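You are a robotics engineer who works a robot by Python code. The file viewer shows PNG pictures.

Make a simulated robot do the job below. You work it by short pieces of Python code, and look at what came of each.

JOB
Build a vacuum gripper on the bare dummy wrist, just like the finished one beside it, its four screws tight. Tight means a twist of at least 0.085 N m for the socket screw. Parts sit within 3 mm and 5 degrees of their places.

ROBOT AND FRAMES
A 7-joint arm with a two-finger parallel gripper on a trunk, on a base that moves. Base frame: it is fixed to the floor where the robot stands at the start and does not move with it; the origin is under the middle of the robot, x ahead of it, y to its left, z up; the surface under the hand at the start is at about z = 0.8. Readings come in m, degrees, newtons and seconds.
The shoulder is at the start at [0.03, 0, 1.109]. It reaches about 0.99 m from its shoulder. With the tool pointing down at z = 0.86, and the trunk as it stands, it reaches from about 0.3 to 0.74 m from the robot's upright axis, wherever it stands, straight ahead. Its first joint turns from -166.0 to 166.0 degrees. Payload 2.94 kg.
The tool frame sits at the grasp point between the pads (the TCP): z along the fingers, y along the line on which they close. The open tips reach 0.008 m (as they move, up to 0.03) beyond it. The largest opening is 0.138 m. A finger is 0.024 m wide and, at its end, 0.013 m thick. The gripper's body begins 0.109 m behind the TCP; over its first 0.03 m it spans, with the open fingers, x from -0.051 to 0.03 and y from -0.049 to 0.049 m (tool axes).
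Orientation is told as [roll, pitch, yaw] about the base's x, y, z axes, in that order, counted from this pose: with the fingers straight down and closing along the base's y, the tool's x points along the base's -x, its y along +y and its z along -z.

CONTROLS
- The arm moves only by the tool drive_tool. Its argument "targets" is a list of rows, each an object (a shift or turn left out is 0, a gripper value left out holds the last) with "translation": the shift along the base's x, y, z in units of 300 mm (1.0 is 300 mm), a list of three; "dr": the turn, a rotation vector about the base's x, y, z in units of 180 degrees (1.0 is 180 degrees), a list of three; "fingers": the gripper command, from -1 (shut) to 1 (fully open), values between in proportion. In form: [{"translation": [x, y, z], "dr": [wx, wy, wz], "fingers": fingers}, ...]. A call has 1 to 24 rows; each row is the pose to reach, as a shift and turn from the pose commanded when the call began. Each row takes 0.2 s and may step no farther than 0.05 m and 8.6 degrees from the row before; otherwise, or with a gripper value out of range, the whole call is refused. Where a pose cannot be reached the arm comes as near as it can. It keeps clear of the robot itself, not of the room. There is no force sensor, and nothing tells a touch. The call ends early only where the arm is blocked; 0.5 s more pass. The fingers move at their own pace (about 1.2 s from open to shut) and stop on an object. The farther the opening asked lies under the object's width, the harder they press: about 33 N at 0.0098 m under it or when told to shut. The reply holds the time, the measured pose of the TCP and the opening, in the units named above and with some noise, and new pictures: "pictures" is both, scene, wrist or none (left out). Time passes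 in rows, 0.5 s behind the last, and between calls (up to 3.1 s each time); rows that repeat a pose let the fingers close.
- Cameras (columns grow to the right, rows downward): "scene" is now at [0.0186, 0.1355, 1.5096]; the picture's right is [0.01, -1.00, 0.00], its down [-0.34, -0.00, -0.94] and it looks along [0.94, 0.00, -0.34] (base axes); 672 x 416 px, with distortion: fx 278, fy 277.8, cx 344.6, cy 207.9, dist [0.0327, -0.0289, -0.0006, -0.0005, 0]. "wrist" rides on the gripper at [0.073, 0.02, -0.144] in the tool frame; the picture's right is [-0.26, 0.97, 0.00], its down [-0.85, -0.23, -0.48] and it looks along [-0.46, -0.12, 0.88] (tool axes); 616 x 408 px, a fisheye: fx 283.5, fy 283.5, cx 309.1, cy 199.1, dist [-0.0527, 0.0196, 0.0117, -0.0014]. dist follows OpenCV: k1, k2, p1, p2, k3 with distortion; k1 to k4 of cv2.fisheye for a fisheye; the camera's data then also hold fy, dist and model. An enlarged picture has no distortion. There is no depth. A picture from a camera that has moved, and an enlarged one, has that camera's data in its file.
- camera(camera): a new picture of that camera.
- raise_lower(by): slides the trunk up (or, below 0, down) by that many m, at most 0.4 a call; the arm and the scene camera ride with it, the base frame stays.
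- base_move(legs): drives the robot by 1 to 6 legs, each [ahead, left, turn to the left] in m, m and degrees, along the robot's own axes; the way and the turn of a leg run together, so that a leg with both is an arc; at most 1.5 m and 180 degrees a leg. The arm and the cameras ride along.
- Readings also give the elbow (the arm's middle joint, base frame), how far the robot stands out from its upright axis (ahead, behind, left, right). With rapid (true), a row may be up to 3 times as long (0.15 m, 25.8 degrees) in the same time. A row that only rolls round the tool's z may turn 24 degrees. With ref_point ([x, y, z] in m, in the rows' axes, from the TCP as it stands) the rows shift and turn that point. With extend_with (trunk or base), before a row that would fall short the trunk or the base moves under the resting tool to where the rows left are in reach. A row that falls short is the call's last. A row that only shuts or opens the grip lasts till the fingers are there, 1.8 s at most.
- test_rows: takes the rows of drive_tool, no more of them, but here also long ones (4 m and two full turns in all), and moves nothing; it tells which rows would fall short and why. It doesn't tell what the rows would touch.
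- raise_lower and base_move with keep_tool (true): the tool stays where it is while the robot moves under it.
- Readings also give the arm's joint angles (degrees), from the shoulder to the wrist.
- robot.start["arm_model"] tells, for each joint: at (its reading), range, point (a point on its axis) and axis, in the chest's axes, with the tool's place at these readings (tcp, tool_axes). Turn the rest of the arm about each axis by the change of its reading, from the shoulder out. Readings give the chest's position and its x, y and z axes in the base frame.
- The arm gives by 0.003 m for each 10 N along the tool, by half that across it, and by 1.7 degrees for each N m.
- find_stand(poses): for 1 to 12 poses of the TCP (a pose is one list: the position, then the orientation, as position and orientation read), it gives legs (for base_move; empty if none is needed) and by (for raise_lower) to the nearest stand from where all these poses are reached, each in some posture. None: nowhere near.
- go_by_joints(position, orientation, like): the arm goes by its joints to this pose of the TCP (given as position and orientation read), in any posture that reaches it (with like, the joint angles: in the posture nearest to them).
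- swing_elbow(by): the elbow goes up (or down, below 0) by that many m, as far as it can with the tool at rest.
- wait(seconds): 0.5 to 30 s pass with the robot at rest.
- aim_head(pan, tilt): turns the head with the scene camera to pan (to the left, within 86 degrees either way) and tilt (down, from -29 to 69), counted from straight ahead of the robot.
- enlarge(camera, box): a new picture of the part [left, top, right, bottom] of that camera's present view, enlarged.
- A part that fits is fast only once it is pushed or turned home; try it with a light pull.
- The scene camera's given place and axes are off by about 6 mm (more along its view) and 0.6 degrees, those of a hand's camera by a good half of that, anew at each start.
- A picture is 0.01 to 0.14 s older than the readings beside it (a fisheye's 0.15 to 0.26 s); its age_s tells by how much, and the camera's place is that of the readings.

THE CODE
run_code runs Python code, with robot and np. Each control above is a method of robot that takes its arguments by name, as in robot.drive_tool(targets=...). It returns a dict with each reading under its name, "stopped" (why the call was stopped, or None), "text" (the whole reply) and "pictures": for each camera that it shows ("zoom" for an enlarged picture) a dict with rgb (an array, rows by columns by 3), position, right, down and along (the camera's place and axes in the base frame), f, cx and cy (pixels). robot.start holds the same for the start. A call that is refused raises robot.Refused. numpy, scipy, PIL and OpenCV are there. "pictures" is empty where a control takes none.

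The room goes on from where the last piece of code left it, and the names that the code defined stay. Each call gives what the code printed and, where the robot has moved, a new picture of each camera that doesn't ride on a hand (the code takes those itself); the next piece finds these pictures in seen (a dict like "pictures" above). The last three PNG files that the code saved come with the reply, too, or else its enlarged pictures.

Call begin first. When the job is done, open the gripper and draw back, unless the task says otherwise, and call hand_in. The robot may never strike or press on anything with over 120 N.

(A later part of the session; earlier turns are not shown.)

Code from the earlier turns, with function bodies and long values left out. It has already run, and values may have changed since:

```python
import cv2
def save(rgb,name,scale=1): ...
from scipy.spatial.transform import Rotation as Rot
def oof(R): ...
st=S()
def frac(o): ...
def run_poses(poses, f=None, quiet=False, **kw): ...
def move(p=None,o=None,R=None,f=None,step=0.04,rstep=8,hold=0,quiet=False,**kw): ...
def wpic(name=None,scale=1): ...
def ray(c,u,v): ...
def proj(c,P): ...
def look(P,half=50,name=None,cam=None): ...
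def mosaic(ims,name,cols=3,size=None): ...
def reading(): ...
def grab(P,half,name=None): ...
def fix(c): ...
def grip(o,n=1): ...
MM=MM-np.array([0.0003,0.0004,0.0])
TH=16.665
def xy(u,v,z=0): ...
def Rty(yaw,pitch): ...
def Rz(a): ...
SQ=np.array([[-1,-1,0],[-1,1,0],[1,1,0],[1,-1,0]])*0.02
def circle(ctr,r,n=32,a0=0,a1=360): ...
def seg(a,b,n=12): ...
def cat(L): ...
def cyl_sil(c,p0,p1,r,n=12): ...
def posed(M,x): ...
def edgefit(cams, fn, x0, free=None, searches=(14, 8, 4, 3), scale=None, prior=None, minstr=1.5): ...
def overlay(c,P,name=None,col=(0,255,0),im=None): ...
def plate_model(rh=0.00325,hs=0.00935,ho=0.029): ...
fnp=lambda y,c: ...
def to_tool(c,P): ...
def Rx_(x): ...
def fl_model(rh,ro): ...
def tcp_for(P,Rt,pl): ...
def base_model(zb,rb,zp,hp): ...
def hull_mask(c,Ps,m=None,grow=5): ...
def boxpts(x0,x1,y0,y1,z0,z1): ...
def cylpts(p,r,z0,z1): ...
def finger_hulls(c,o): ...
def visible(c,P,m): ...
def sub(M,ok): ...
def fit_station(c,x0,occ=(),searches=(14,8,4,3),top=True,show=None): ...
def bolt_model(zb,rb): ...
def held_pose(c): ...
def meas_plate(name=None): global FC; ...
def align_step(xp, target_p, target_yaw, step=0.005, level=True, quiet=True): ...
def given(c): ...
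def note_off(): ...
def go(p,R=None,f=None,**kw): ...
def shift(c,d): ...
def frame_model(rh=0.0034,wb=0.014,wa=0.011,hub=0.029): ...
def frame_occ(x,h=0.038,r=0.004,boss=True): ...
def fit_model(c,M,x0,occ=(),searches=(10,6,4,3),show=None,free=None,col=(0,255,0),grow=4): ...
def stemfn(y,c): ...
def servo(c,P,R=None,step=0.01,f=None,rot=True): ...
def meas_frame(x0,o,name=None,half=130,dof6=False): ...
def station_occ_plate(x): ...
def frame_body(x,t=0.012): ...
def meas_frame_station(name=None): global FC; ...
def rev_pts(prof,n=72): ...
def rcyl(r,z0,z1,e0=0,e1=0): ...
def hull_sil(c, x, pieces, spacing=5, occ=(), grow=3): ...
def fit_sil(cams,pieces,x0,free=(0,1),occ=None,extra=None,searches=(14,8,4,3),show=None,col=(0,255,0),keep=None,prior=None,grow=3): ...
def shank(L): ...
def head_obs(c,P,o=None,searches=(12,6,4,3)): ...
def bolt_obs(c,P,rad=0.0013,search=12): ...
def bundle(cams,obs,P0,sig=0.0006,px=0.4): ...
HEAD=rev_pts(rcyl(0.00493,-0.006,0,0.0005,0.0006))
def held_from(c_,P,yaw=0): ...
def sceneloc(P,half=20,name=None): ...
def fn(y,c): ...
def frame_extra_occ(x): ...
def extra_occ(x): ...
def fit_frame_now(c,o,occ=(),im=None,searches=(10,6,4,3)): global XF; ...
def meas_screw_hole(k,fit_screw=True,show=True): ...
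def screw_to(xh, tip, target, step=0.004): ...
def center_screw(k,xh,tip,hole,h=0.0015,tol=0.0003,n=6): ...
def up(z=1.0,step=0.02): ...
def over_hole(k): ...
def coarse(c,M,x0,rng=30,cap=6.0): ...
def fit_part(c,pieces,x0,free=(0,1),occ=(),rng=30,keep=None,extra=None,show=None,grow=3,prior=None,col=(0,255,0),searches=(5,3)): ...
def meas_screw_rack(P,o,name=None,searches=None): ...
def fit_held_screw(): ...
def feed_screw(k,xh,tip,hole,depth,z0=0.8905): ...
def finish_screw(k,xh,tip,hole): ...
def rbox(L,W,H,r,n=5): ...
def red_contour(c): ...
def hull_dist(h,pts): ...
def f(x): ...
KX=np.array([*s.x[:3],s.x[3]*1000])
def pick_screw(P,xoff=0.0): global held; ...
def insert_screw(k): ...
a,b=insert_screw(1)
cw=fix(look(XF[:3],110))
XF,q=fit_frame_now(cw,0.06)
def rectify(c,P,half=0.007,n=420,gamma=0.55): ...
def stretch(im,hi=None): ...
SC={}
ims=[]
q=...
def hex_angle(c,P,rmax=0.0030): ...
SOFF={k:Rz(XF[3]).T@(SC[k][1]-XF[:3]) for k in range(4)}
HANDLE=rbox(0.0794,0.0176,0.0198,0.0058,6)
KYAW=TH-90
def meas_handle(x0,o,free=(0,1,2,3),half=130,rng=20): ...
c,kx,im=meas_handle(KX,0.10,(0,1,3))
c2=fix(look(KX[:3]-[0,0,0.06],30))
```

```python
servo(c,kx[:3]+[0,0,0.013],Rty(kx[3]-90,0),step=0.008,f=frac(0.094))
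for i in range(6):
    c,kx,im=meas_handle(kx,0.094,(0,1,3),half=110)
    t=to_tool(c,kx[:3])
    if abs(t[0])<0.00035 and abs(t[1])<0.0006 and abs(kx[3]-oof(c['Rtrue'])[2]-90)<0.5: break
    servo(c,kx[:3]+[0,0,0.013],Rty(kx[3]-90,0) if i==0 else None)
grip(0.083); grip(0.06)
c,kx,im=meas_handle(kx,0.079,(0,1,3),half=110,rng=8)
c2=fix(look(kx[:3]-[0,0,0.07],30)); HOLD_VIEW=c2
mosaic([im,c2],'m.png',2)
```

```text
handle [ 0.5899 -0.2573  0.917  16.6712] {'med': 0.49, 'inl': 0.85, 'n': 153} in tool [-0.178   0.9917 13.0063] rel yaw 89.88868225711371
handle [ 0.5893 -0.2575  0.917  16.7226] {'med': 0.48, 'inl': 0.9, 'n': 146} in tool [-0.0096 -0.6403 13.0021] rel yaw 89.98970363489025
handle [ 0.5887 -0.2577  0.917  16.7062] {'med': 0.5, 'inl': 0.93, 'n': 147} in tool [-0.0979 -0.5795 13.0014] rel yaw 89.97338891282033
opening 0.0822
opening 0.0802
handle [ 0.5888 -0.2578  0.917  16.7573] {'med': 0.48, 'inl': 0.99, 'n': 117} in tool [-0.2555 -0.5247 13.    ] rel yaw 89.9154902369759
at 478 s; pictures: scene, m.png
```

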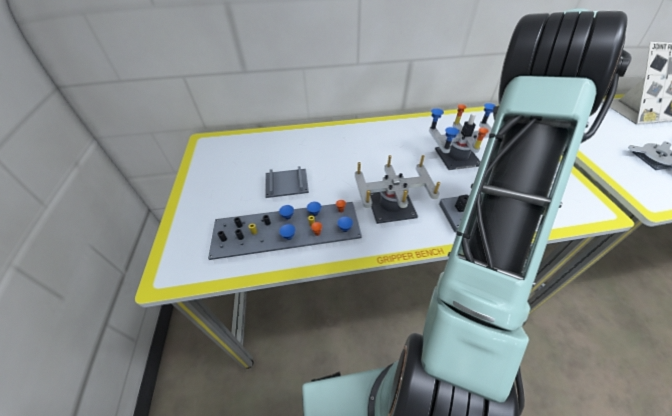

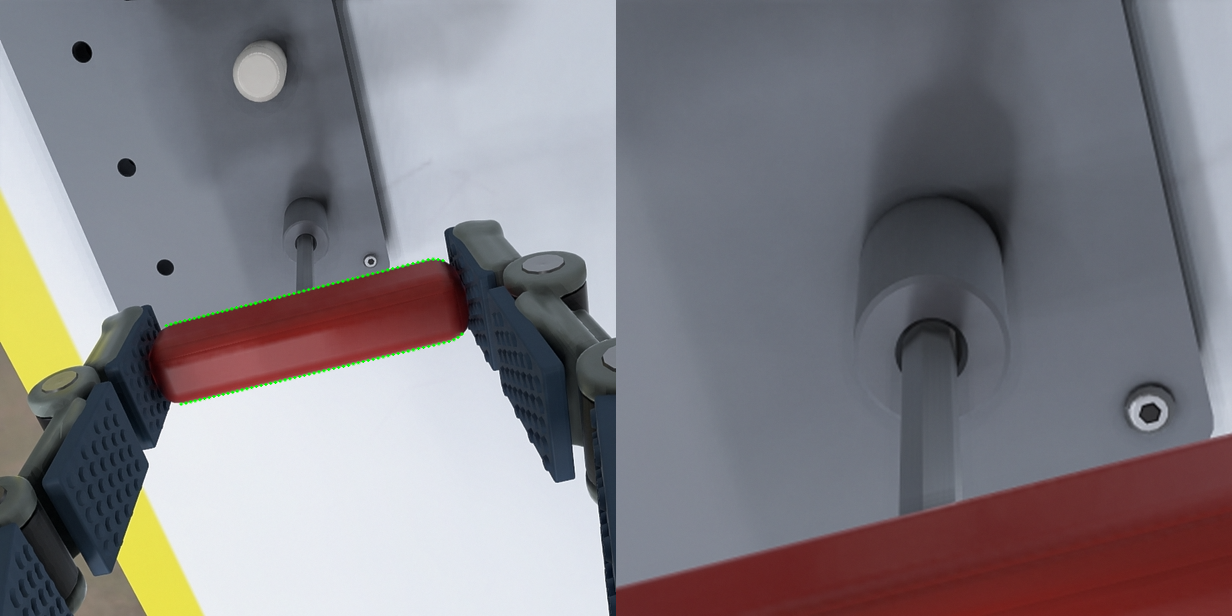

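```python
KEY_PICK=dict(p=st.p.copy()+st.off,R=c['Rtrue'].copy(),kx=kx.copy())
held=held_from(c,kx[:3],kx[3])
move(st.p+[0,0,0.05],step=0.004,quiet=True)
k1=fix(grab(st.p-[0,0,0.09],30))
move(st.p+[0,0,0.11],step=0.015,quiet=True)
go(xy(0.42,-0.2,1.13),step=0.025)
INS=np.array([0.42,0.10,1.22])
robot.aim_head(pan=-5,tilt=35)
go(INS,Rty(-2,0),step=0.025)
sA=sceneloc(INS-[0,0,0.06],42); cA=fix(grab(INS-[0,0,0.105],25)); sA1=sceneloc(INS-[0,0,0.10],14)
save(sA['rgb'],'z1.png'); save(sA1['rgb'],'z2.png'); mosaic([k1,cA],'m.png',2)
```

```text
t 486.2 pos [0.4571, -0.0717, 1.1316] ori [0.0, 0.3, -73.3] open 0.0802 J [10.6, 5.7, -16.1, 90.1, 1.8, 84.7, 63.2] stopped None
t 490.1 pos [0.4197, 0.0973, 1.2218] ori [0.2, 0.2, -2.4] open 0.0802 J [-1.5, 2.9, -2.3, 78.2, 0.4, 99.1, 18.3] stopped None
at 491 s; pictures: scene, z1.png, z2.png, m.png
```

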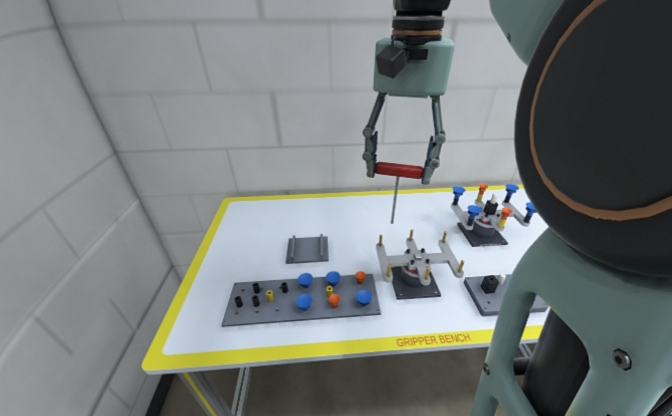

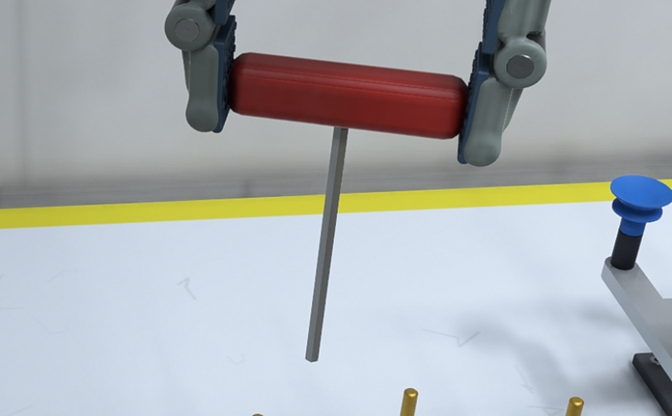

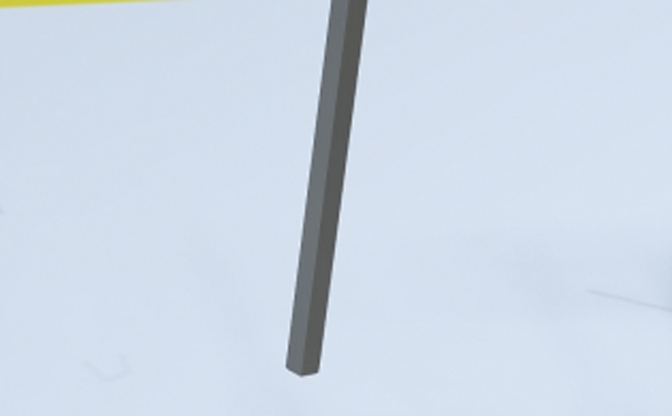

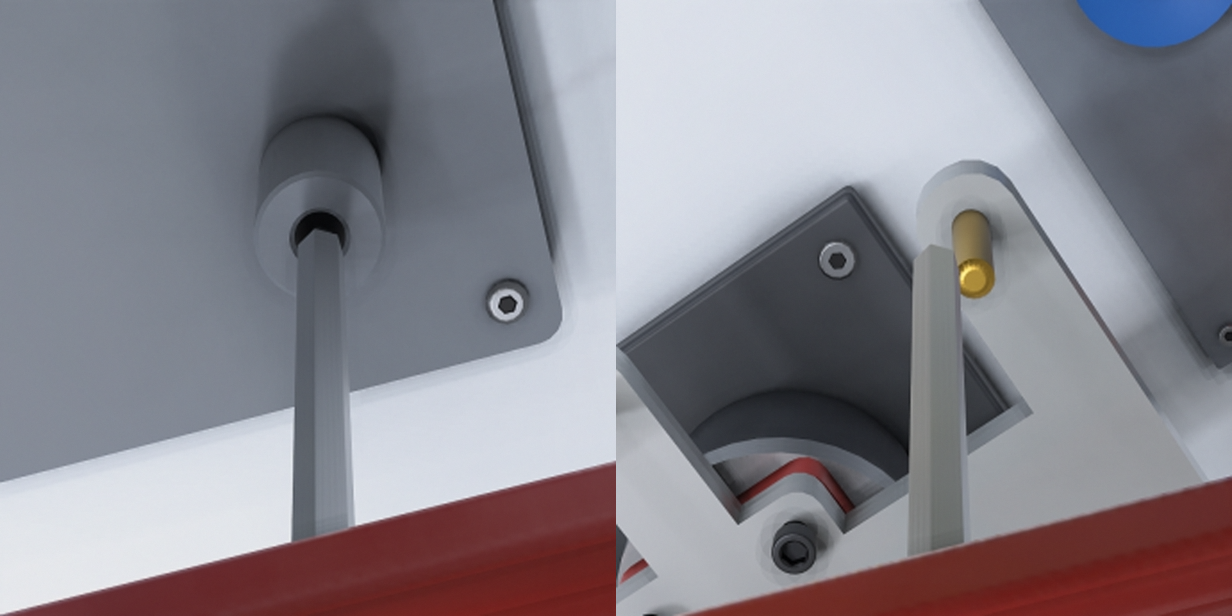

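```python
def hexprism(af,z0,z1,ph=90):
    a=np.radians(ph+60*np.arange(6)); r=af/np.sqrt(3)
    return np.concatenate([np.stack([r*np.cos(a),r*np.sin(a),np.full(6,z)],1) for z in (z0,z1)])
xk=held_pose(cA); sA_=shift(sA,np.array([0.0008,-0.0044,0.0014]))
o,d=ray(sA_,312.5,358); 
# length along the shaft
Ls=np.linspace(0.08,0.13,501); pts_=xk[:3]-np.outer(Ls,Rx_(xk)[:,2]); q=proj(sA_,pts_); i=np.argmin(np.linalg.norm(q-[312.5,358],axis=1)); print('L guess',Ls[i],q[i])
HANDLE=rbox(0.080,0.018,0.020,0.006,6)
def fitkey_scene(c,xk,L0):
    MH=hull_sil(c,xk,[HANDLE],occ=[xk[:3]+hexprism(0.005,-0.008,-L0)@Rx_(xk).T]+finger_hulls(cA,0.08),spacing=3,grow=2)
    MS=hull_sil(c,xk,[hexprism(0.005,-0.008,-L0)],occ=[xk[:3]+HANDLE@Rx_(xk).T],spacing=1.5,grow=4)
    def fn(y,cc):
        P=MS[0].copy(); P[:,:2]*=y[4]/0.005; P[:,2]*=y[3]/L0
        M=cat([MH,(P,MS[1])]); x=xk.copy(); x[:3]+=y[0]*np.array(c['right'])+y[1]*np.array(c['down']); x[4]+=y[2]*0; x[5]+=y[2]
        return posed(M,x)
    y,q=edgefit(c,fn,[0,0,0,L0,0.005],scale=[.001,.001,1,.001,.001],searches=(8,5,3,2)); overlay(c,fn(y,c)[0],'z1.png'); return y,q
y,q=fitkey_scene(sA_,xk,Ls[i]); print(y*1000,q)
# handle in the wrist view, depth free
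c=fix(look(xk[:3],110)); im=c['rgb'].copy()
x,q=fit_part(c,[HANDLE],xk,free=(0,1,2,3),occ=finger_hulls(c,0.0795),show=im,rng=0,grow=1); print(to_tool(c,x[:3])*1000,q); save(im,'z2.png')
```

```text
L guess 0.1139 [309.8074 357.7246]
[  0.3942   0.4627  43.2547 113.0777   4.7775] {'med': 0.01, 'inl': 1.0}
[-2.2199 -0.2341 17.0429] {'med': 0.01, 'inl': 0.99, 'n': 120}
at 491 s; pictures: z1.png, z2.png
```

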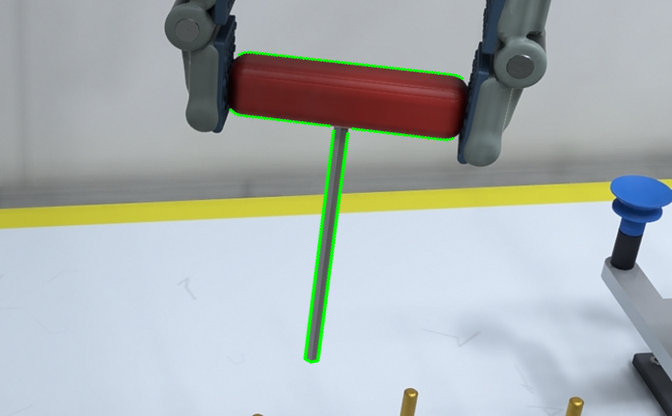

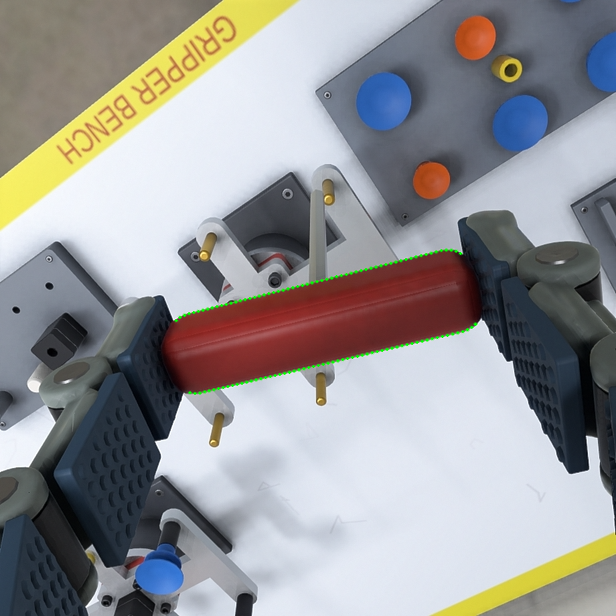

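```python
LK=0.113
def roll(deg,step=20,quiet=True,dz=0.0,hold=0):
    # turn about the tool's own z; deg>0 is anticlockwise seen from above
    n=int(np.ceil(abs(deg)/step-1e-9)); ps=[]
    for i in range(1,n+1):
        ps.append((st.p+[0,0,dz*i/n],st.R@Rz(-deg*i/n)))
    return run_poses(ps+[ps[-1]]*hold,quiet=quiet)
sv=[]
for i,d in enumerate([0,90,60,-150,-90,-60,150]):
    if d: roll(d)
    r=reading(); s_=sceneloc(INS-[0,0,0.085],30); cw=fix(look(st.p-[0,0,0.11],25)); sv.append((s_,cw,r)); print(r['position'],r['orientation'],r['joint angles'])
mosaic([s[0] for s in sv[:6]],'m.png',2)
```

```text
[0.4197, 0.0973, 1.2218] [0.2, 0.2, -2.4] [-1.5, 2.9, -2.3, 78.2, 0.3, 99.0, 18.4]
[0.4191, 0.0988, 1.2211] [0.1, 0.4, 87.6] [0.7, 3.0, 0.5, 78.2, -0.4, 99.0, -71.2]
[0.4192, 0.0989, 1.2208] [0.2, 0.3, 147.8] [2.3, 2.8, 2.1, 78.5, -0.4, 98.7, -131.3]
[0.4194, 0.099, 1.2214] [0.1, 0.2, -1.9] [-1.2, 3.0, -2.0, 78.1, 0.3, 99.0, 17.9]
[0.418, 0.0992, 1.2209] [0.0, 0.2, -91.9] [-3.4, 2.7, -4.2, 78.5, 0.4, 98.8, 107.9]
[0.4181, 0.0993, 1.2203] [0.0, 0.2, -152.1] [-4.8, 2.7, -5.6, 78.6, 0.3, 98.6, 168.1]
[0.4183, 0.0994, 1.2207] [0.2, 0.2, -2.5] [-1.0, 2.9, -1.8, 78.3, 0.3, 98.9, 18.5]
at 503 s; pictures: scene, m.png
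```

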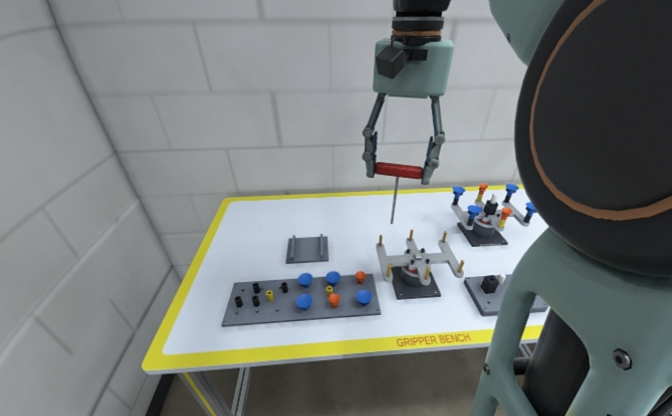

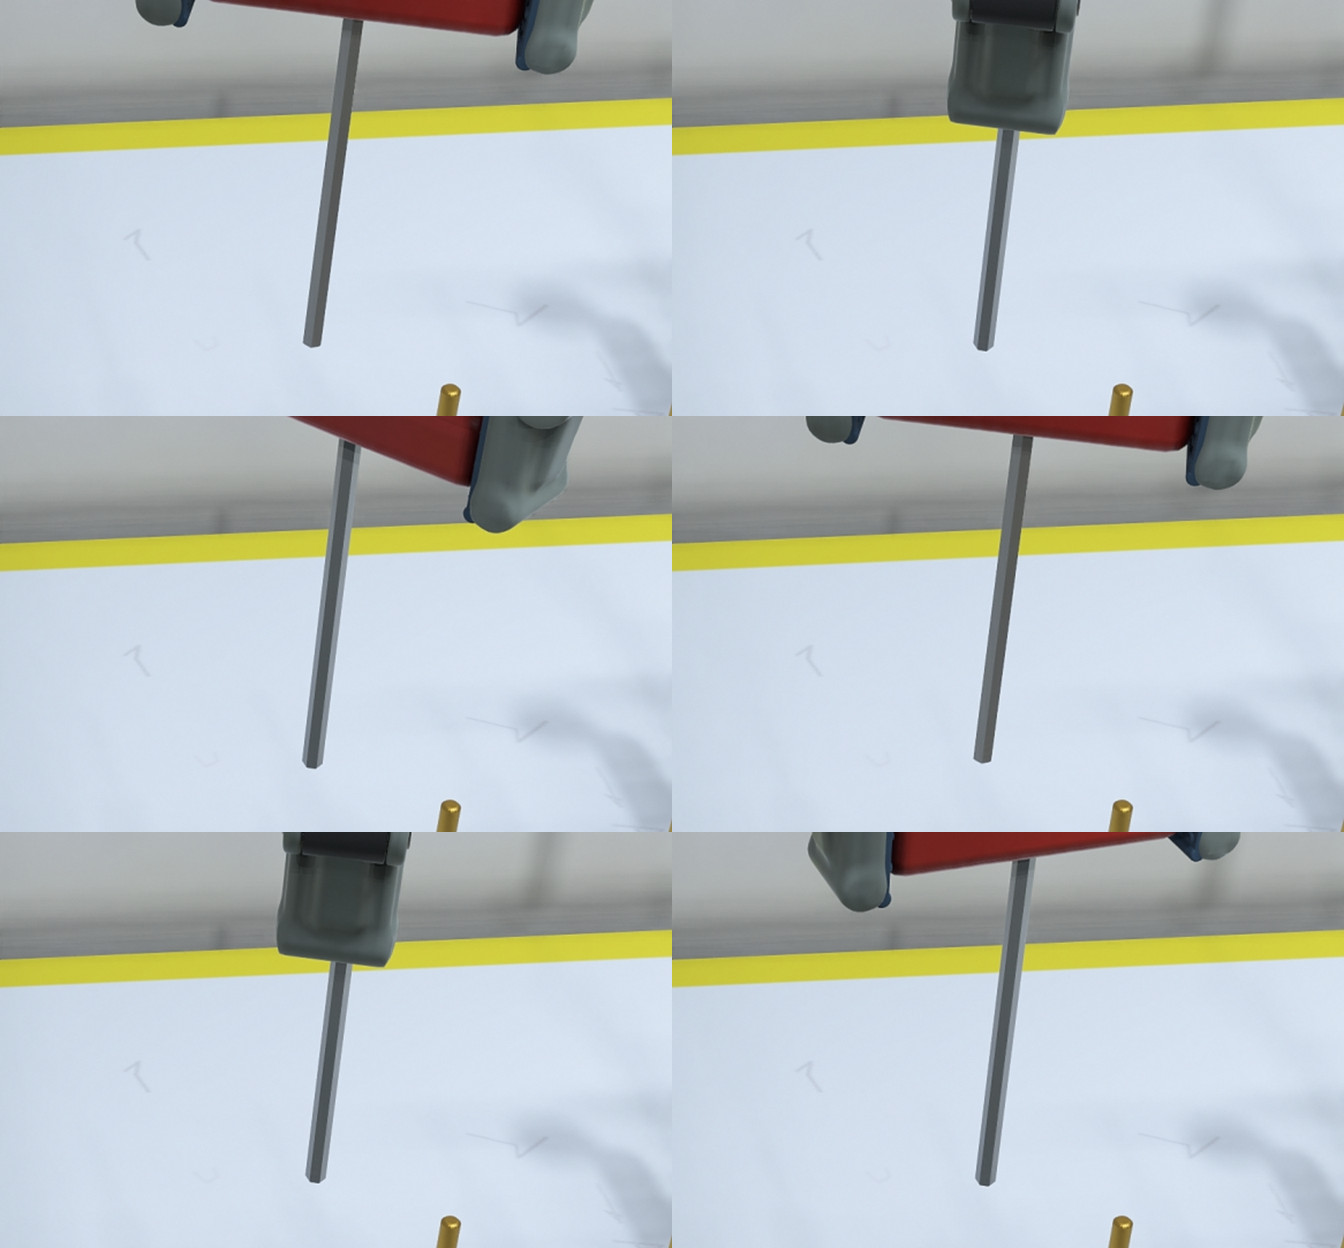

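```python
AF=0.0049
SHAFT=hexprism(AF,0,0.103)
def key_occ(c,x): return [x[:3]+(HANDLE+[0,0,LK])@Rx_(x).T]
def key_edges(c,x,af=AF):
    # visible long edges and the tip's near edges
    V=hexprism(af,0,0)[:6]; R=Rx_(x); cam=R.T@(c['position']-x[:3]); L=[]
    fn=[(V[i]+V[(i+1)%6])/2 for i in range(6)]; vis=[(cam-f)[:2]@f[:2]>0 for f in fn]
    for i in range(6):
        if vis[i]: L.append(seg(V[i]*0.85+V[(i+1)%6]*0.15,V[i]*0.15+V[(i+1)%6]*0.85,9))
        if vis[i] or vis[i-1]: L.append(seg(V[i]+[0,0,0.002],V[i]+[0,0,0.075],26))
    M=cat(L); return sub(M,visible(c,posed(M,x)[0],hull_mask(c,key_occ(c,x),grow=6)))
def fit_key(c,rng=0,show=None,update=True,skip_tip=False):
    x0=held_pose(c); M=key_edges(c,x0); x=coarse(c,M,x0,rng) if rng else x0.copy()
    Rt=c['Rtrue']
    def mk(y):  # y: tip shift along tool x,y ; handle shift along tool y
        tip=x[:3]+Rt@[y[0],y[1],0]; top=x0[:3]+Rx_(x0)@[0,0,LK]+Rt@[0,y[2],0]
        a=(top-tip)/np.linalg.norm(top-tip); z0=Rx_(x0)[:,2]; Rn=Rot.from_rotvec(np.cross(z0,a)).as_matrix()@Rx_(x0)
        e=Rot.from_matrix(Rn).as_euler('xyz',degrees=True); return np.array([*tip,e[2],e[0],e[1]])
    y,q=edgefit(c,lambda y,cc:posed(M,mk(y)),[0,0,0],searches=(5,3,2),prior=lambda y:np.array([y[2]/0.0003]),minstr=0.8)
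    xk=mk(y)
    if show is not None: overlay(c,posed(M,xk)[0],im=show,col=(255,255,0))
    if update: held['p']=to_tool(c,xk[:3]); held['R']=Rt.T@Rx_(xk)
    return xk,q
held0=dict(held)
held=dict(p=held0['p']+held0['R']@[0,0,-LK],R=held0['R'].copy()); print(held)
ims=[]
for s_,cw,r in sv:
    im=cw['rgb'].copy(); xk,q=fit_key(cw,8,im); print(held['p']*1000,q); ims.append(im)
mosaic(ims[:6],'m.png',3)
```

```text
{'p': array([-0.0007, -0.0003,  0.126 ]), 'R': array([[-0.0015,  1.    ,  0.0037],
       [ 1.    ,  0.0015, -0.0016],
       [-0.0016,  0.0037, -1.    ]])}
[ -1.195    0.0443 125.9966] {'med': 0.25, 'inl': 0.97}
[ -1.142    0.0687 125.9966] {'med': 0.14, 'inl': 0.98}
[ -1.212    0.0575 125.9959] {'med': 0.25, 'inl': 0.99}
[ -1.2143   0.0412 125.9953] {'med': 0.24, 'inl': 0.98}
[ -1.2233   0.0293 125.9953] {'med': 0.24, 'inl': 0.99}
[ -1.2237   0.0536 125.9949] {'med': 0.23, 'inl': 0.96}
[ -1.2184   0.0321 125.9942] {'med': 0.24, 'inl': 0.98}
at 503 s; pictures: m.png
```

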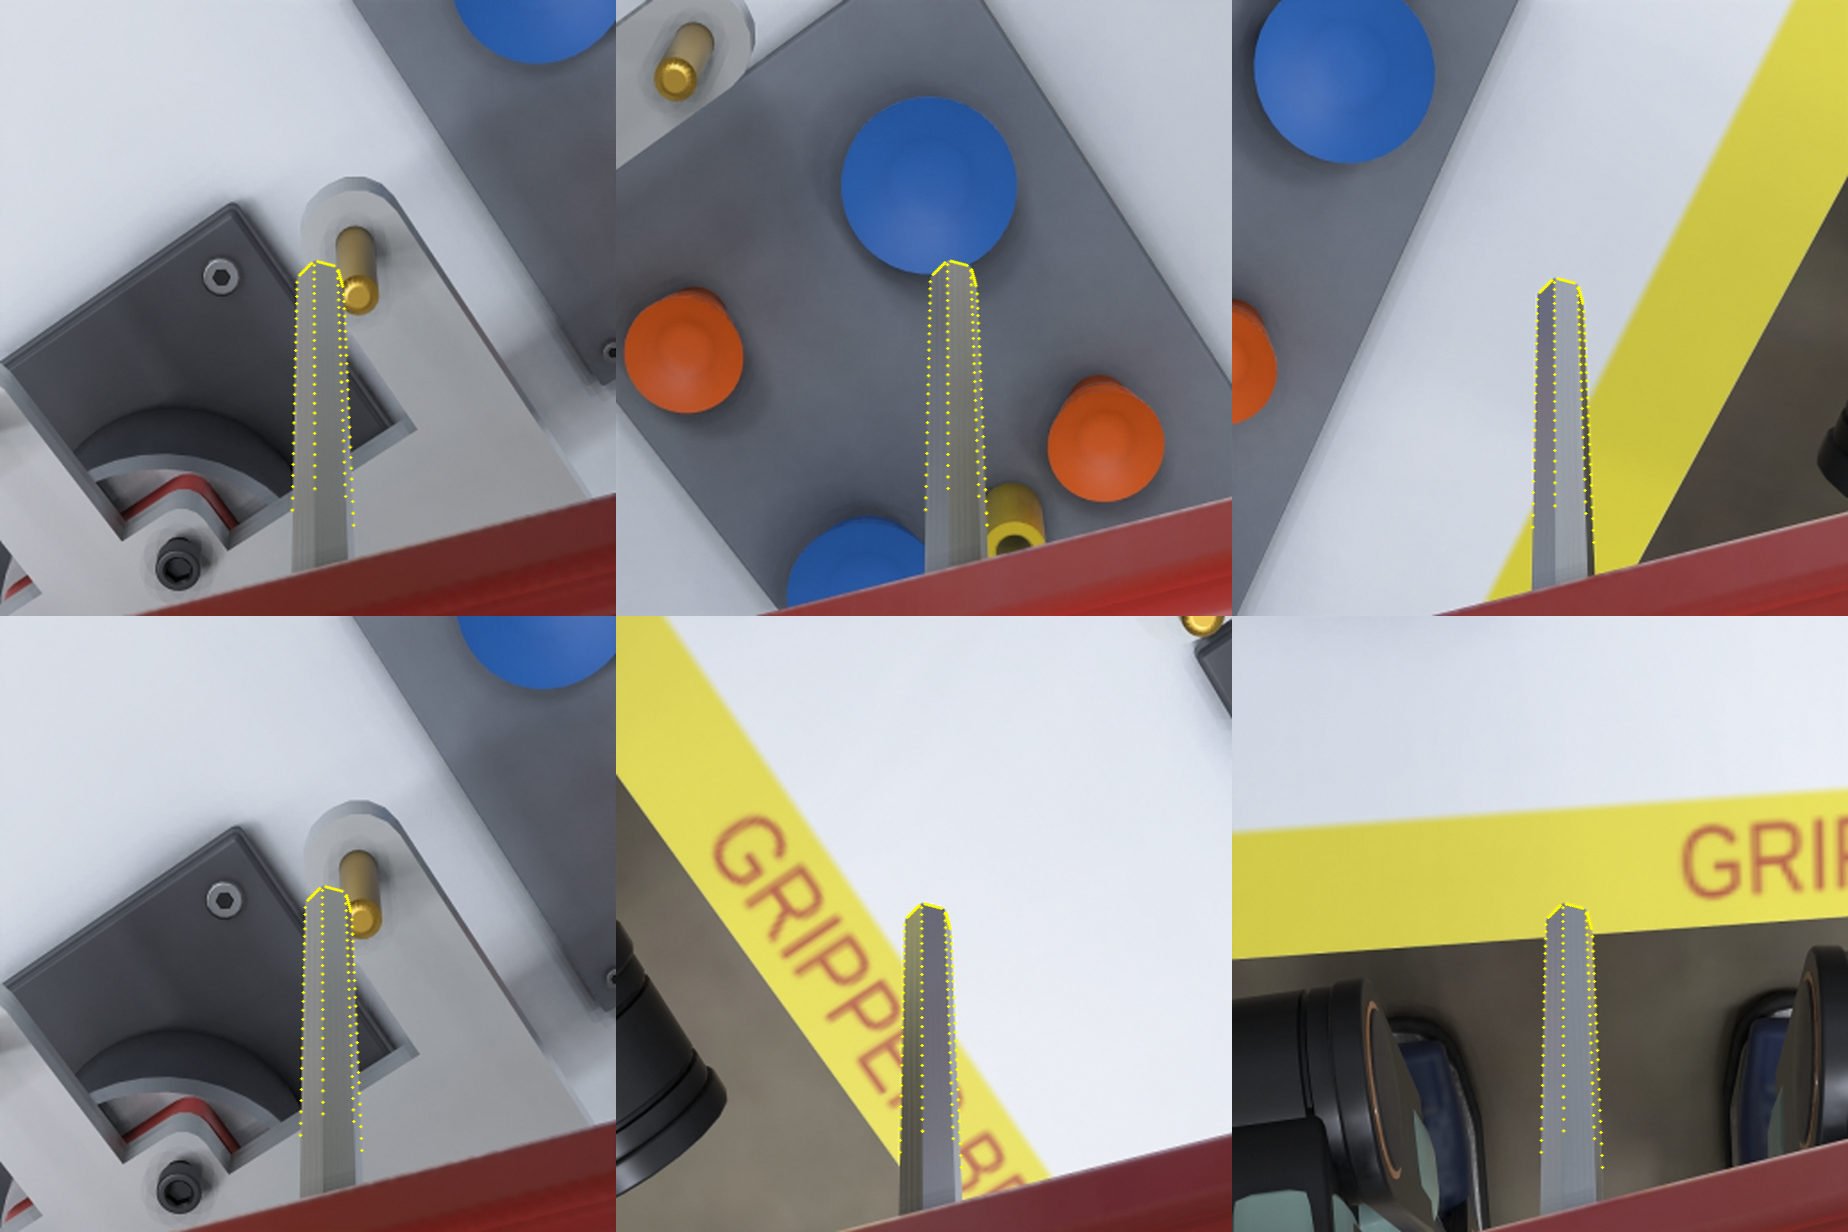

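```python
def meas_key(k=None,fit=True,rng=0,pr=True):
    global XF
    reading(); xk=held_pose(fix(dict(sv[0][1],tcp=st.p.copy())) ) if False else None
    P=st.p+st.off+st.R@held['p']; w=wpic()
    c=fix(look(P,95,cam=w)); xk=held_pose(c); im=c['rgb'].copy()
    x,q=fit_frame_now(c,0.08,key_occ(c,xk)+[xk[:3]+SHAFT@Rx_(xk).T],im,searches=(8,5,3))
    if q['inl']<0.7: save(im,'bad.png'); raise RuntimeError('poor frame fit %s'%q)
    c2=fix(look(P+[0,0,0.004],25,cam=w)); im2=c2['rgb'].copy(); q2=None
    if fit: xk,q2=fit_key(c2,rng,im2)
    tgt=x[:3] if k is None else x[:3]+Rz(x[3])@SOFF[k]
    if k is not None: overlay(c2,circle(tgt,0.0048,40)[0],im=im2)
    e=xk[:3]-tgt
    if pr: print('fz %.4f n%d'%(x[2],q['n']),'key',np.round(held['p']*1000,2),q2 and q2['inl'],'e',np.round(e*1000,2),'yaw %.2f'%xk[3],'tilt',np.round(xk[4:],2),'open',st.last['opening'])
    return dict(xk=xk,e=e,tgt=tgt,im=im,im2=im2,c=c,c2=c2,fz=x[2])
robot.aim_head(pan=-10,tilt=48)
T0=XF[:3]+Rz(XF[3])@np.array([0,-0.05,0]); T0[2]=0.8905
go(T0+[0,0,0.126+0.08],Rty(TH,0),step=0.03)
go(T0+[0,0,0.126+0.012]-st.off,step=0.015)
m=meas_key()
move(st.p+[0,0,0.003-m['e'][2]],step=0.004,quiet=True); m=meas_key(); z0=m['fz']; hs=[]
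for i in range(10):
    move(st.p+[0,0,-0.001],quiet=True); m=meas_key(); hs.append(m['e'][2])
    if m['fz']<z0-0.0017: break
mosaic([m['im'],m['im2']],'m.png',2)
move(st.p+[0,0,0.03],step=0.005,quiet=True)
```

```text
t 506.9 pos [0.562, -0.0259, 1.0956] ori [0.2, 0.2, 16.3] open 0.0802 J [13.6, 22.7, -7.1, 72.9, 2.8, 84.9, -20.0] stopped None
t 508.7 pos [0.561, -0.0255, 1.0294] ori [0.2, 0.3, 16.2] open 0.0802 J [13.4, 23.7, -6.9, 82.3, 2.9, 74.6, -20.2] stopped None
fz 0.8900 n92 key [ -1.23   0.05 125.99] 0.89 e [ 12.95 -47.04  12.78] yaw 106.26 tilt [-0.15 -0.17] open 0.0802
fz 0.8907 n89 key [ -1.11   0.1  125.99] 0.82 e [ 13.17 -46.39   2.31] yaw 106.25 tilt [-0.03 -0.28] open 0.0802
fz 0.8897 n88 key [ -1.11   0.11 125.99] 0.83 e [ 13.69 -46.42   2.32] yaw 106.22 tilt [ 0.11 -0.26] open 0.0802
fz 0.8887 n90 key [ -1.11   0.11 125.99] 0.82 e [ 13.78 -46.39   2.28] yaw 106.29 tilt [-0.11 -0.18] open 0.0802
at 514 s; pictures: scene, m.png
```

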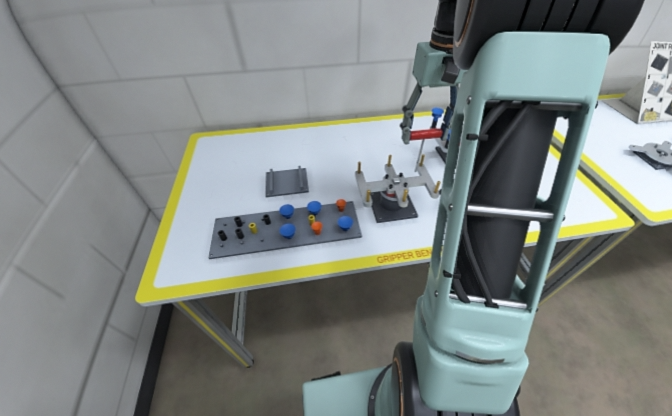

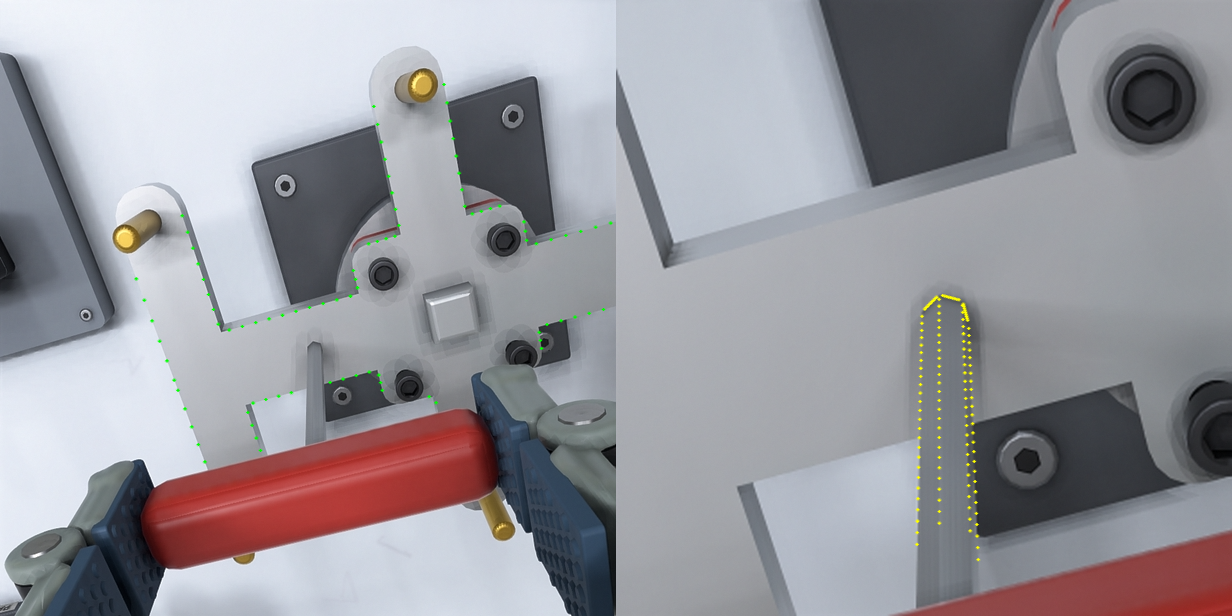

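```python
# slide the tip estimate along the camera's ray to its true depth
d=held['p']-MM; held['p']=MM+d*(0.1283-MM[2])/d[2]; print(held['p'])
k=0; XF[2]=0.8905
tgt=XF[:3]+Rz(XF[3])@SOFF[k]
go(tgt+[0,0,0.1283+0.012]-st.off,Rty(TH,0),step=0.01)
roll(140); log=[]
for i in range(11):
    if i: roll(-30)
    m=meas_key(k); log.append((m['c']['Rtrue'],m['e'].copy(),held['p'].copy(),st.last['joint angles']))
A=[];b=[]
for R,e,hp,J in log:
    A.append(np.hstack([np.eye(2),R[:2,:2]])); b.append(e[:2])
A=np.vstack(A); b=np.concatenate(b); s=np.linalg.lstsq(A,b,rcond=None)[0]; print('centre',s[:2]*1000,'run-out in tool',s[2:]*1000,'res',np.round((A@s-b)*1000,2))
print(log[0][3],log[-1][3])
```

```text
[-0.0018 -0.0001  0.1283]
t 516.1 pos [0.5361, -0.0013, 1.0413] ori [0.2, 0.2, 16.2] open 0.0802 J [11.0, 19.1, -6.3, 87.1, 2.2, 74.3, -17.1] stopped None
fz 0.8914 n121 key [ -1.74  -0.07 128.3 ] 0.98 e [-1.39 -0.48 11.15] yaw -113.89 tilt [-0.27 -0.25] open 0.0802
fz 0.8909 n122 key [ -1.72  -0.06 128.3 ] 0.98 e [-1.2   0.49 11.64] yaw -143.41 tilt [-0.27 -0.17] open 0.0802
fz 0.8908 n129 key [ -1.75  -0.07 128.3 ] 0.97 e [-0.75  0.63 11.69] yaw -173.33 tilt [-0.24 -0.12] open 0.0802
fz 0.8905 n100 key [ -1.74  -0.08 128.3 ] 0.95 e [ 0.67  0.35 12.04] yaw 156.51 tilt [-0.38 -0.11] open 0.0802
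fz 0.8907 n94 key [ -1.73  -0.08 128.3 ] 0.95 e [ 1.17  0.62 11.8 ] yaw 126.54 tilt [-0.34 -0.07] open 0.0802
fz 0.8912 n101 key [ -1.74  -0.08 128.3 ] 0.98 e [ 1.67  0.47 11.29] yaw 96.49 tilt [-0.26 -0.08] open 0.0802
fz 0.8906 n109 key [ -1.73  -0.07 128.3 ] 0.95 e [ 1.51 -0.62 11.88] yaw 66.45 tilt [-0.22  0.01] open 0.0802
fz 0.8903 n101 key [ -1.73  -0.09 128.3 ] 0.98 e [ 1.71 -1.19 12.25] yaw 36.46 tilt [-0.22  0.  ] open 0.0802
fz 0.8908 n104 key [ -1.74  -0.09 128.3 ] 0.98 e [ 1.41 -1.95 11.76] yaw 6.53 tilt [-0.16  0.1 ] open 0.0802
fz 0.8909 n129 key [ -1.72  -0.1  128.3 ] 0.95 e [-0.04 -1.64 11.67] yaw -23.44 tilt [-0.16  0.14] open 0.0802
fz 0.8911 n134 key [ -1.75  -0.08 128.3 ] 0.98 e [-0.27 -1.14 11.41] yaw -53.46 tilt [-0.04  0.03] open 0.0802
centre [ 0.2967 -0.4657] run-out in tool [-1.3072  0.516 ] res [ 0.28  0.07  0.3  -0.22  0.38  0.15 -0.33  0.59 -0.13  0.11 -0.14 -0.27  0.2   0.11 -0.22 -0.02 -0.45  0.25  0.29 -0.23 -0.18 -0.52]
[27.2, 19.0, 14.9, 87.7, -5.3, 73.9, -151.1] [-7.7, 20.8, -31.1, 87.7, 11.3, 74.4, 135.2]
at 532 s; pictures: scene, 1475_zoom.png, 1479_zoom.png, 1480_zoom.png
```

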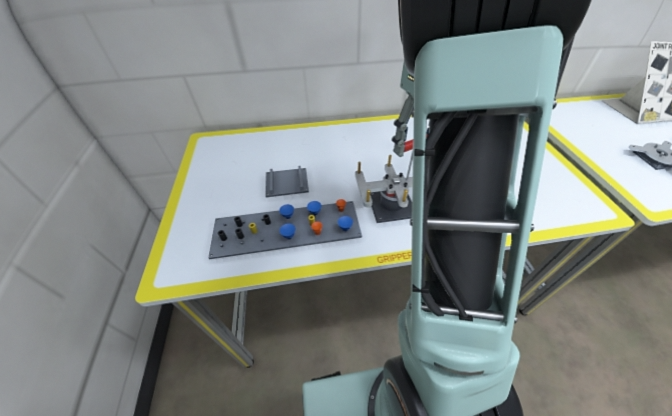

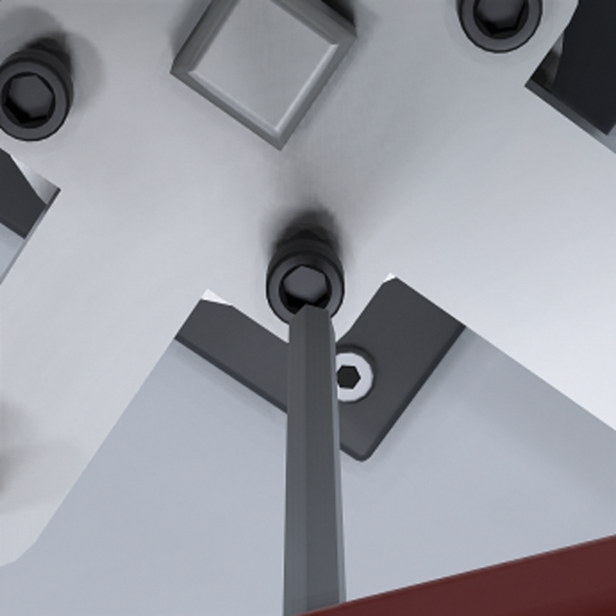

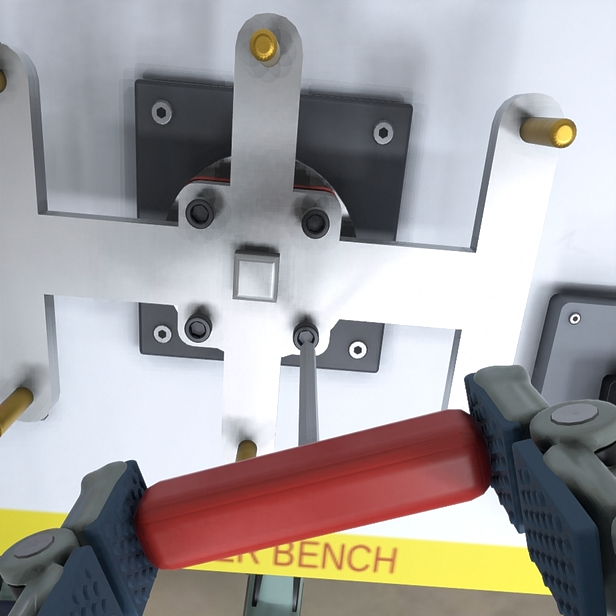

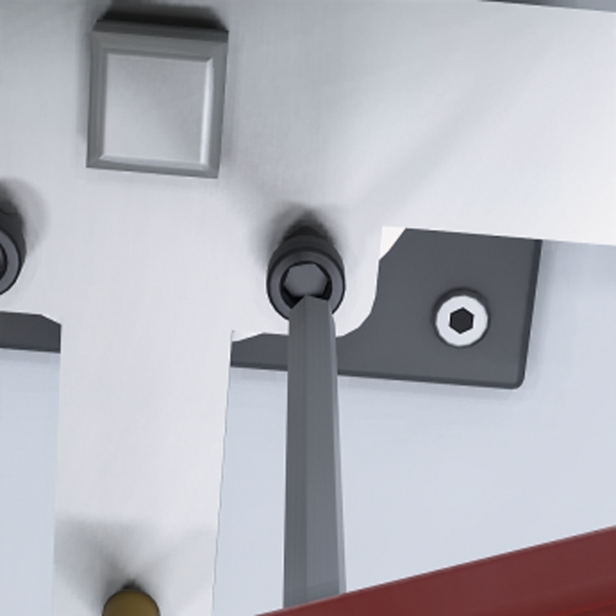

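```python
RUN=np.array([s[2],s[3],0]); HP_CAL=held['p'].copy()
def tip_cmd():
    # tip in the commanded tool frame (run-out calibrated by rolling)
    return RUN+np.array([held['p'][0]-HP_CAL[0],held['p'][1]-HP_CAL[1],held['p'][2]])
st.yaw=None
def cmd_yaw():
    y=oof(st.R)[2]
    if st.yaw is not None: y=st.yaw+(y-st.yaw+180)%360-180
    st.yaw=y; return y
def turn(deg,dz=0.0,step=8.0,d=(0,0,0)):
    # turn about the vertical through the key's tip
    y0=cmd_yaw(); n=max(1,int(np.ceil(abs(deg)/step-1e-9))); t=tip_cmd(); T=st.p+st.R@t; ps=[]
    for i in range(1,n+1):
        R=Rz(deg*i/n)@st.R; ps.append((T+(np.array(d)+[0,0,dz])*i/n-R@t,R))
    r=run_poses(ps,quiet=True); st.yaw=y0+deg; return r
def fast_roll(deg):
    y0=cmd_yaw(); t=tip_cmd(); T=st.p+st.R@t
    roll(deg,22); st.yaw=y0+deg; move(T-st.R@t,quiet=True)
def socket_angle(m,k):
    c=m['c2']; xk=m['xk']; P=m['tgt'].copy(); oc=[xk[:3]+SHAFT@Rx_(xk).T]
    x,q=fit_part(c,[HEAD],[*P,0],rng=8,occ=oc)
    return (*hex_angle(c,x[:3]),x[:3]-P,q)
def hover(k,h=0.018):
    m=meas_key(k); move(st.p-m['e']+[0,0,h],step=0.006,quiet=True); return meas_key(k)
def set_start(ang,m,ymax=165):
    # tool yaw such that the key's corner meets the socket's
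    y=cmd_yaw(); d=(ang-(m['xk'][3]+30)+30)%60-30
    d+=60*np.floor((ymax-(y+d))/60)
    if abs(d)>30: fast_roll(d-np.sign(d)*0); 
    else: turn(d)
def center_key(k,h=0.0015,tol=0.00035,n=7):
    m=meas_key(k)
    for i in range(n):
        e=m['e']
        if np.linalg.norm(e[:2])<tol and abs(e[2]-h)<0.001: break
        dz=h-e[2]; dz=0 if abs(dz)<0.0007 else dz
        g=1.0 if np.linalg.norm(e[:2])>0.001 else 0.6
        move(st.p+[-e[0]*g,-e[1]*g,dz],step=0.004,quiet=True); m=meas_key(k)
    return m
cmd_yaw(); print(st.yaw)
m=hover(0); a=socket_angle(m,0); print(a)
set_start(a[0],m); print(st.yaw)
m=meas_key(0); a=socket_angle(m,0); print(a,(m['xk'][3]+30)%60)
set_start(a[0],m)
m=center_key(0)
mosaic([m['im'],m['im2']],'m.png',2)
```

```text
-143.33499999999995
fz 0.8910 n134 key [ -1.75  -0.08 128.3 ] 0.96 e [-0.21 -1.22 11.49] yaw -53.43 tilt [-0.04  0.02] open 0.0802
fz 0.8912 n140 key [ -1.72  -0.06 128.3 ] 0.96 e [ 0.12 -0.19 17.83] yaw -53.30 tilt [-0.07  0.05] open 0.0802
(np.float32(56.78412), np.float32(0.41754568), array([ 0.0001, -0.0003,  0.    ]), {'med': 0.32, 'inl': 0.98, 'n': 43})
116.7442843101243
fz 0.8914 n130 key [ -1.72  -0.07 128.3 ] 0.95 e [ 0.39 -0.74 17.64] yaw -153.38 tilt [-0.34 -0.21] open 0.0802
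(np.float32(58.027046), np.float32(0.6533207), array([ 0.    , -0.0003,  0.    ]), {'med': 0.37, 'inl': 0.84, 'n': 43}) 56.61867994371573
fz 0.8905 n130 key [ -1.72  -0.07 128.3 ] 0.98 e [ 0.41 -0.9  18.49] yaw -152.27 tilt [-0.25 -0.17] open 0.0802
fz 0.8915 n130 key [ -1.75  -0.07 128.3 ] 0.98 e [ 0.07 -0.22  0.58] yaw -152.23 tilt [-0.34 -0.22] open 0.0802
at 540 s; pictures: scene, m.png
```

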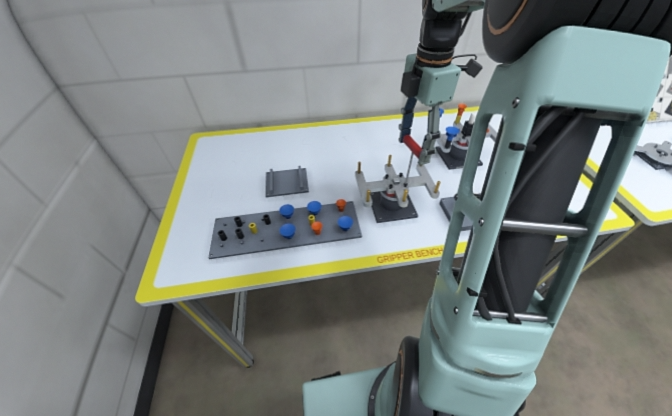

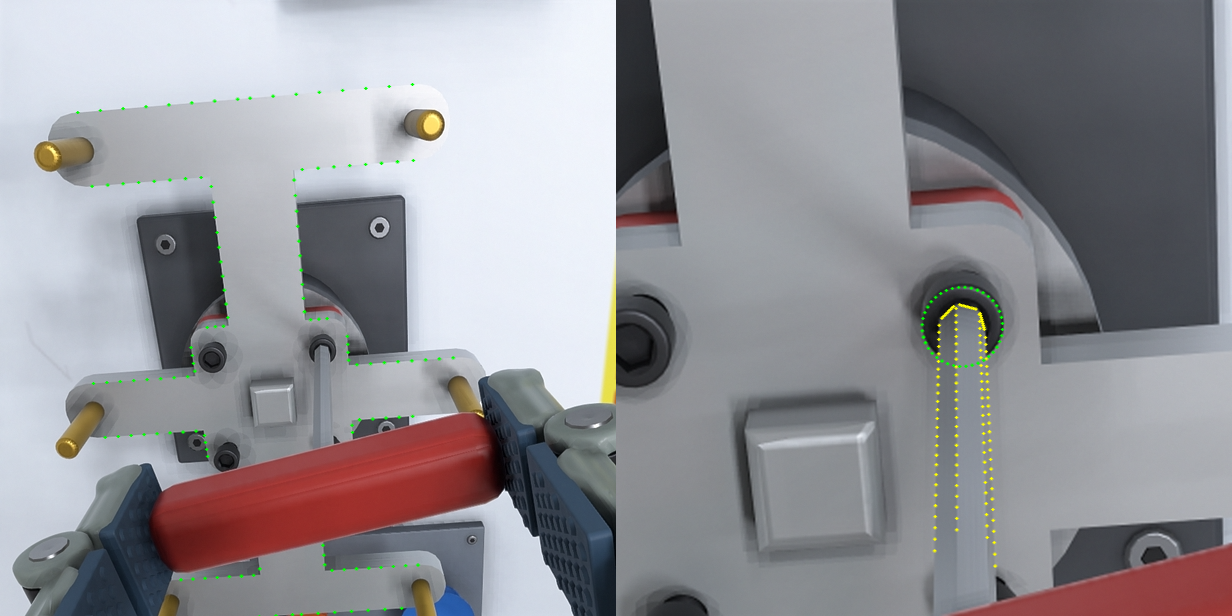

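```python
for kk in range(4): SOFF[kk]=SQ[kk]+Rz(XF[3]).T@np.array([0.0002,0.0002,0.011])
for i in range(4):
    move(st.p+[0,0,-0.0015],quiet=True); m=meas_key(0)
    if m['fz']<0.8895: break
mosaic([m['im'],m['im2']],'m.png',2)
```

```text
fz 0.8910 n131 key [ -1.77  -0.08 128.3 ] 0.98 e [ 0.08  0.11 -0.42] yaw -152.38 tilt [-0.29 -0.22] open 0.0802
fz 0.8913 n129 key [ -1.91  -0.1  128.3 ] 0.98 e [ 0.01  0.36 -2.28] yaw -152.37 tilt [-0.49 -0.18] open 0.0802
fz 0.8908 n126 key [ -1.74  -0.08 128.3 ] 0.97 e [ 0.06  0.2  -3.28] yaw -152.34 tilt [-0.25 -0.19] open 0.0802
fz 0.8897 n126 key [ -1.84  -0.1  128.3 ] 0.96 e [ 0.02  0.3  -3.66] yaw -152.34 tilt [-0.27 -0.14] open 0.0802
at 544 s; pictures: scene, m.png
```

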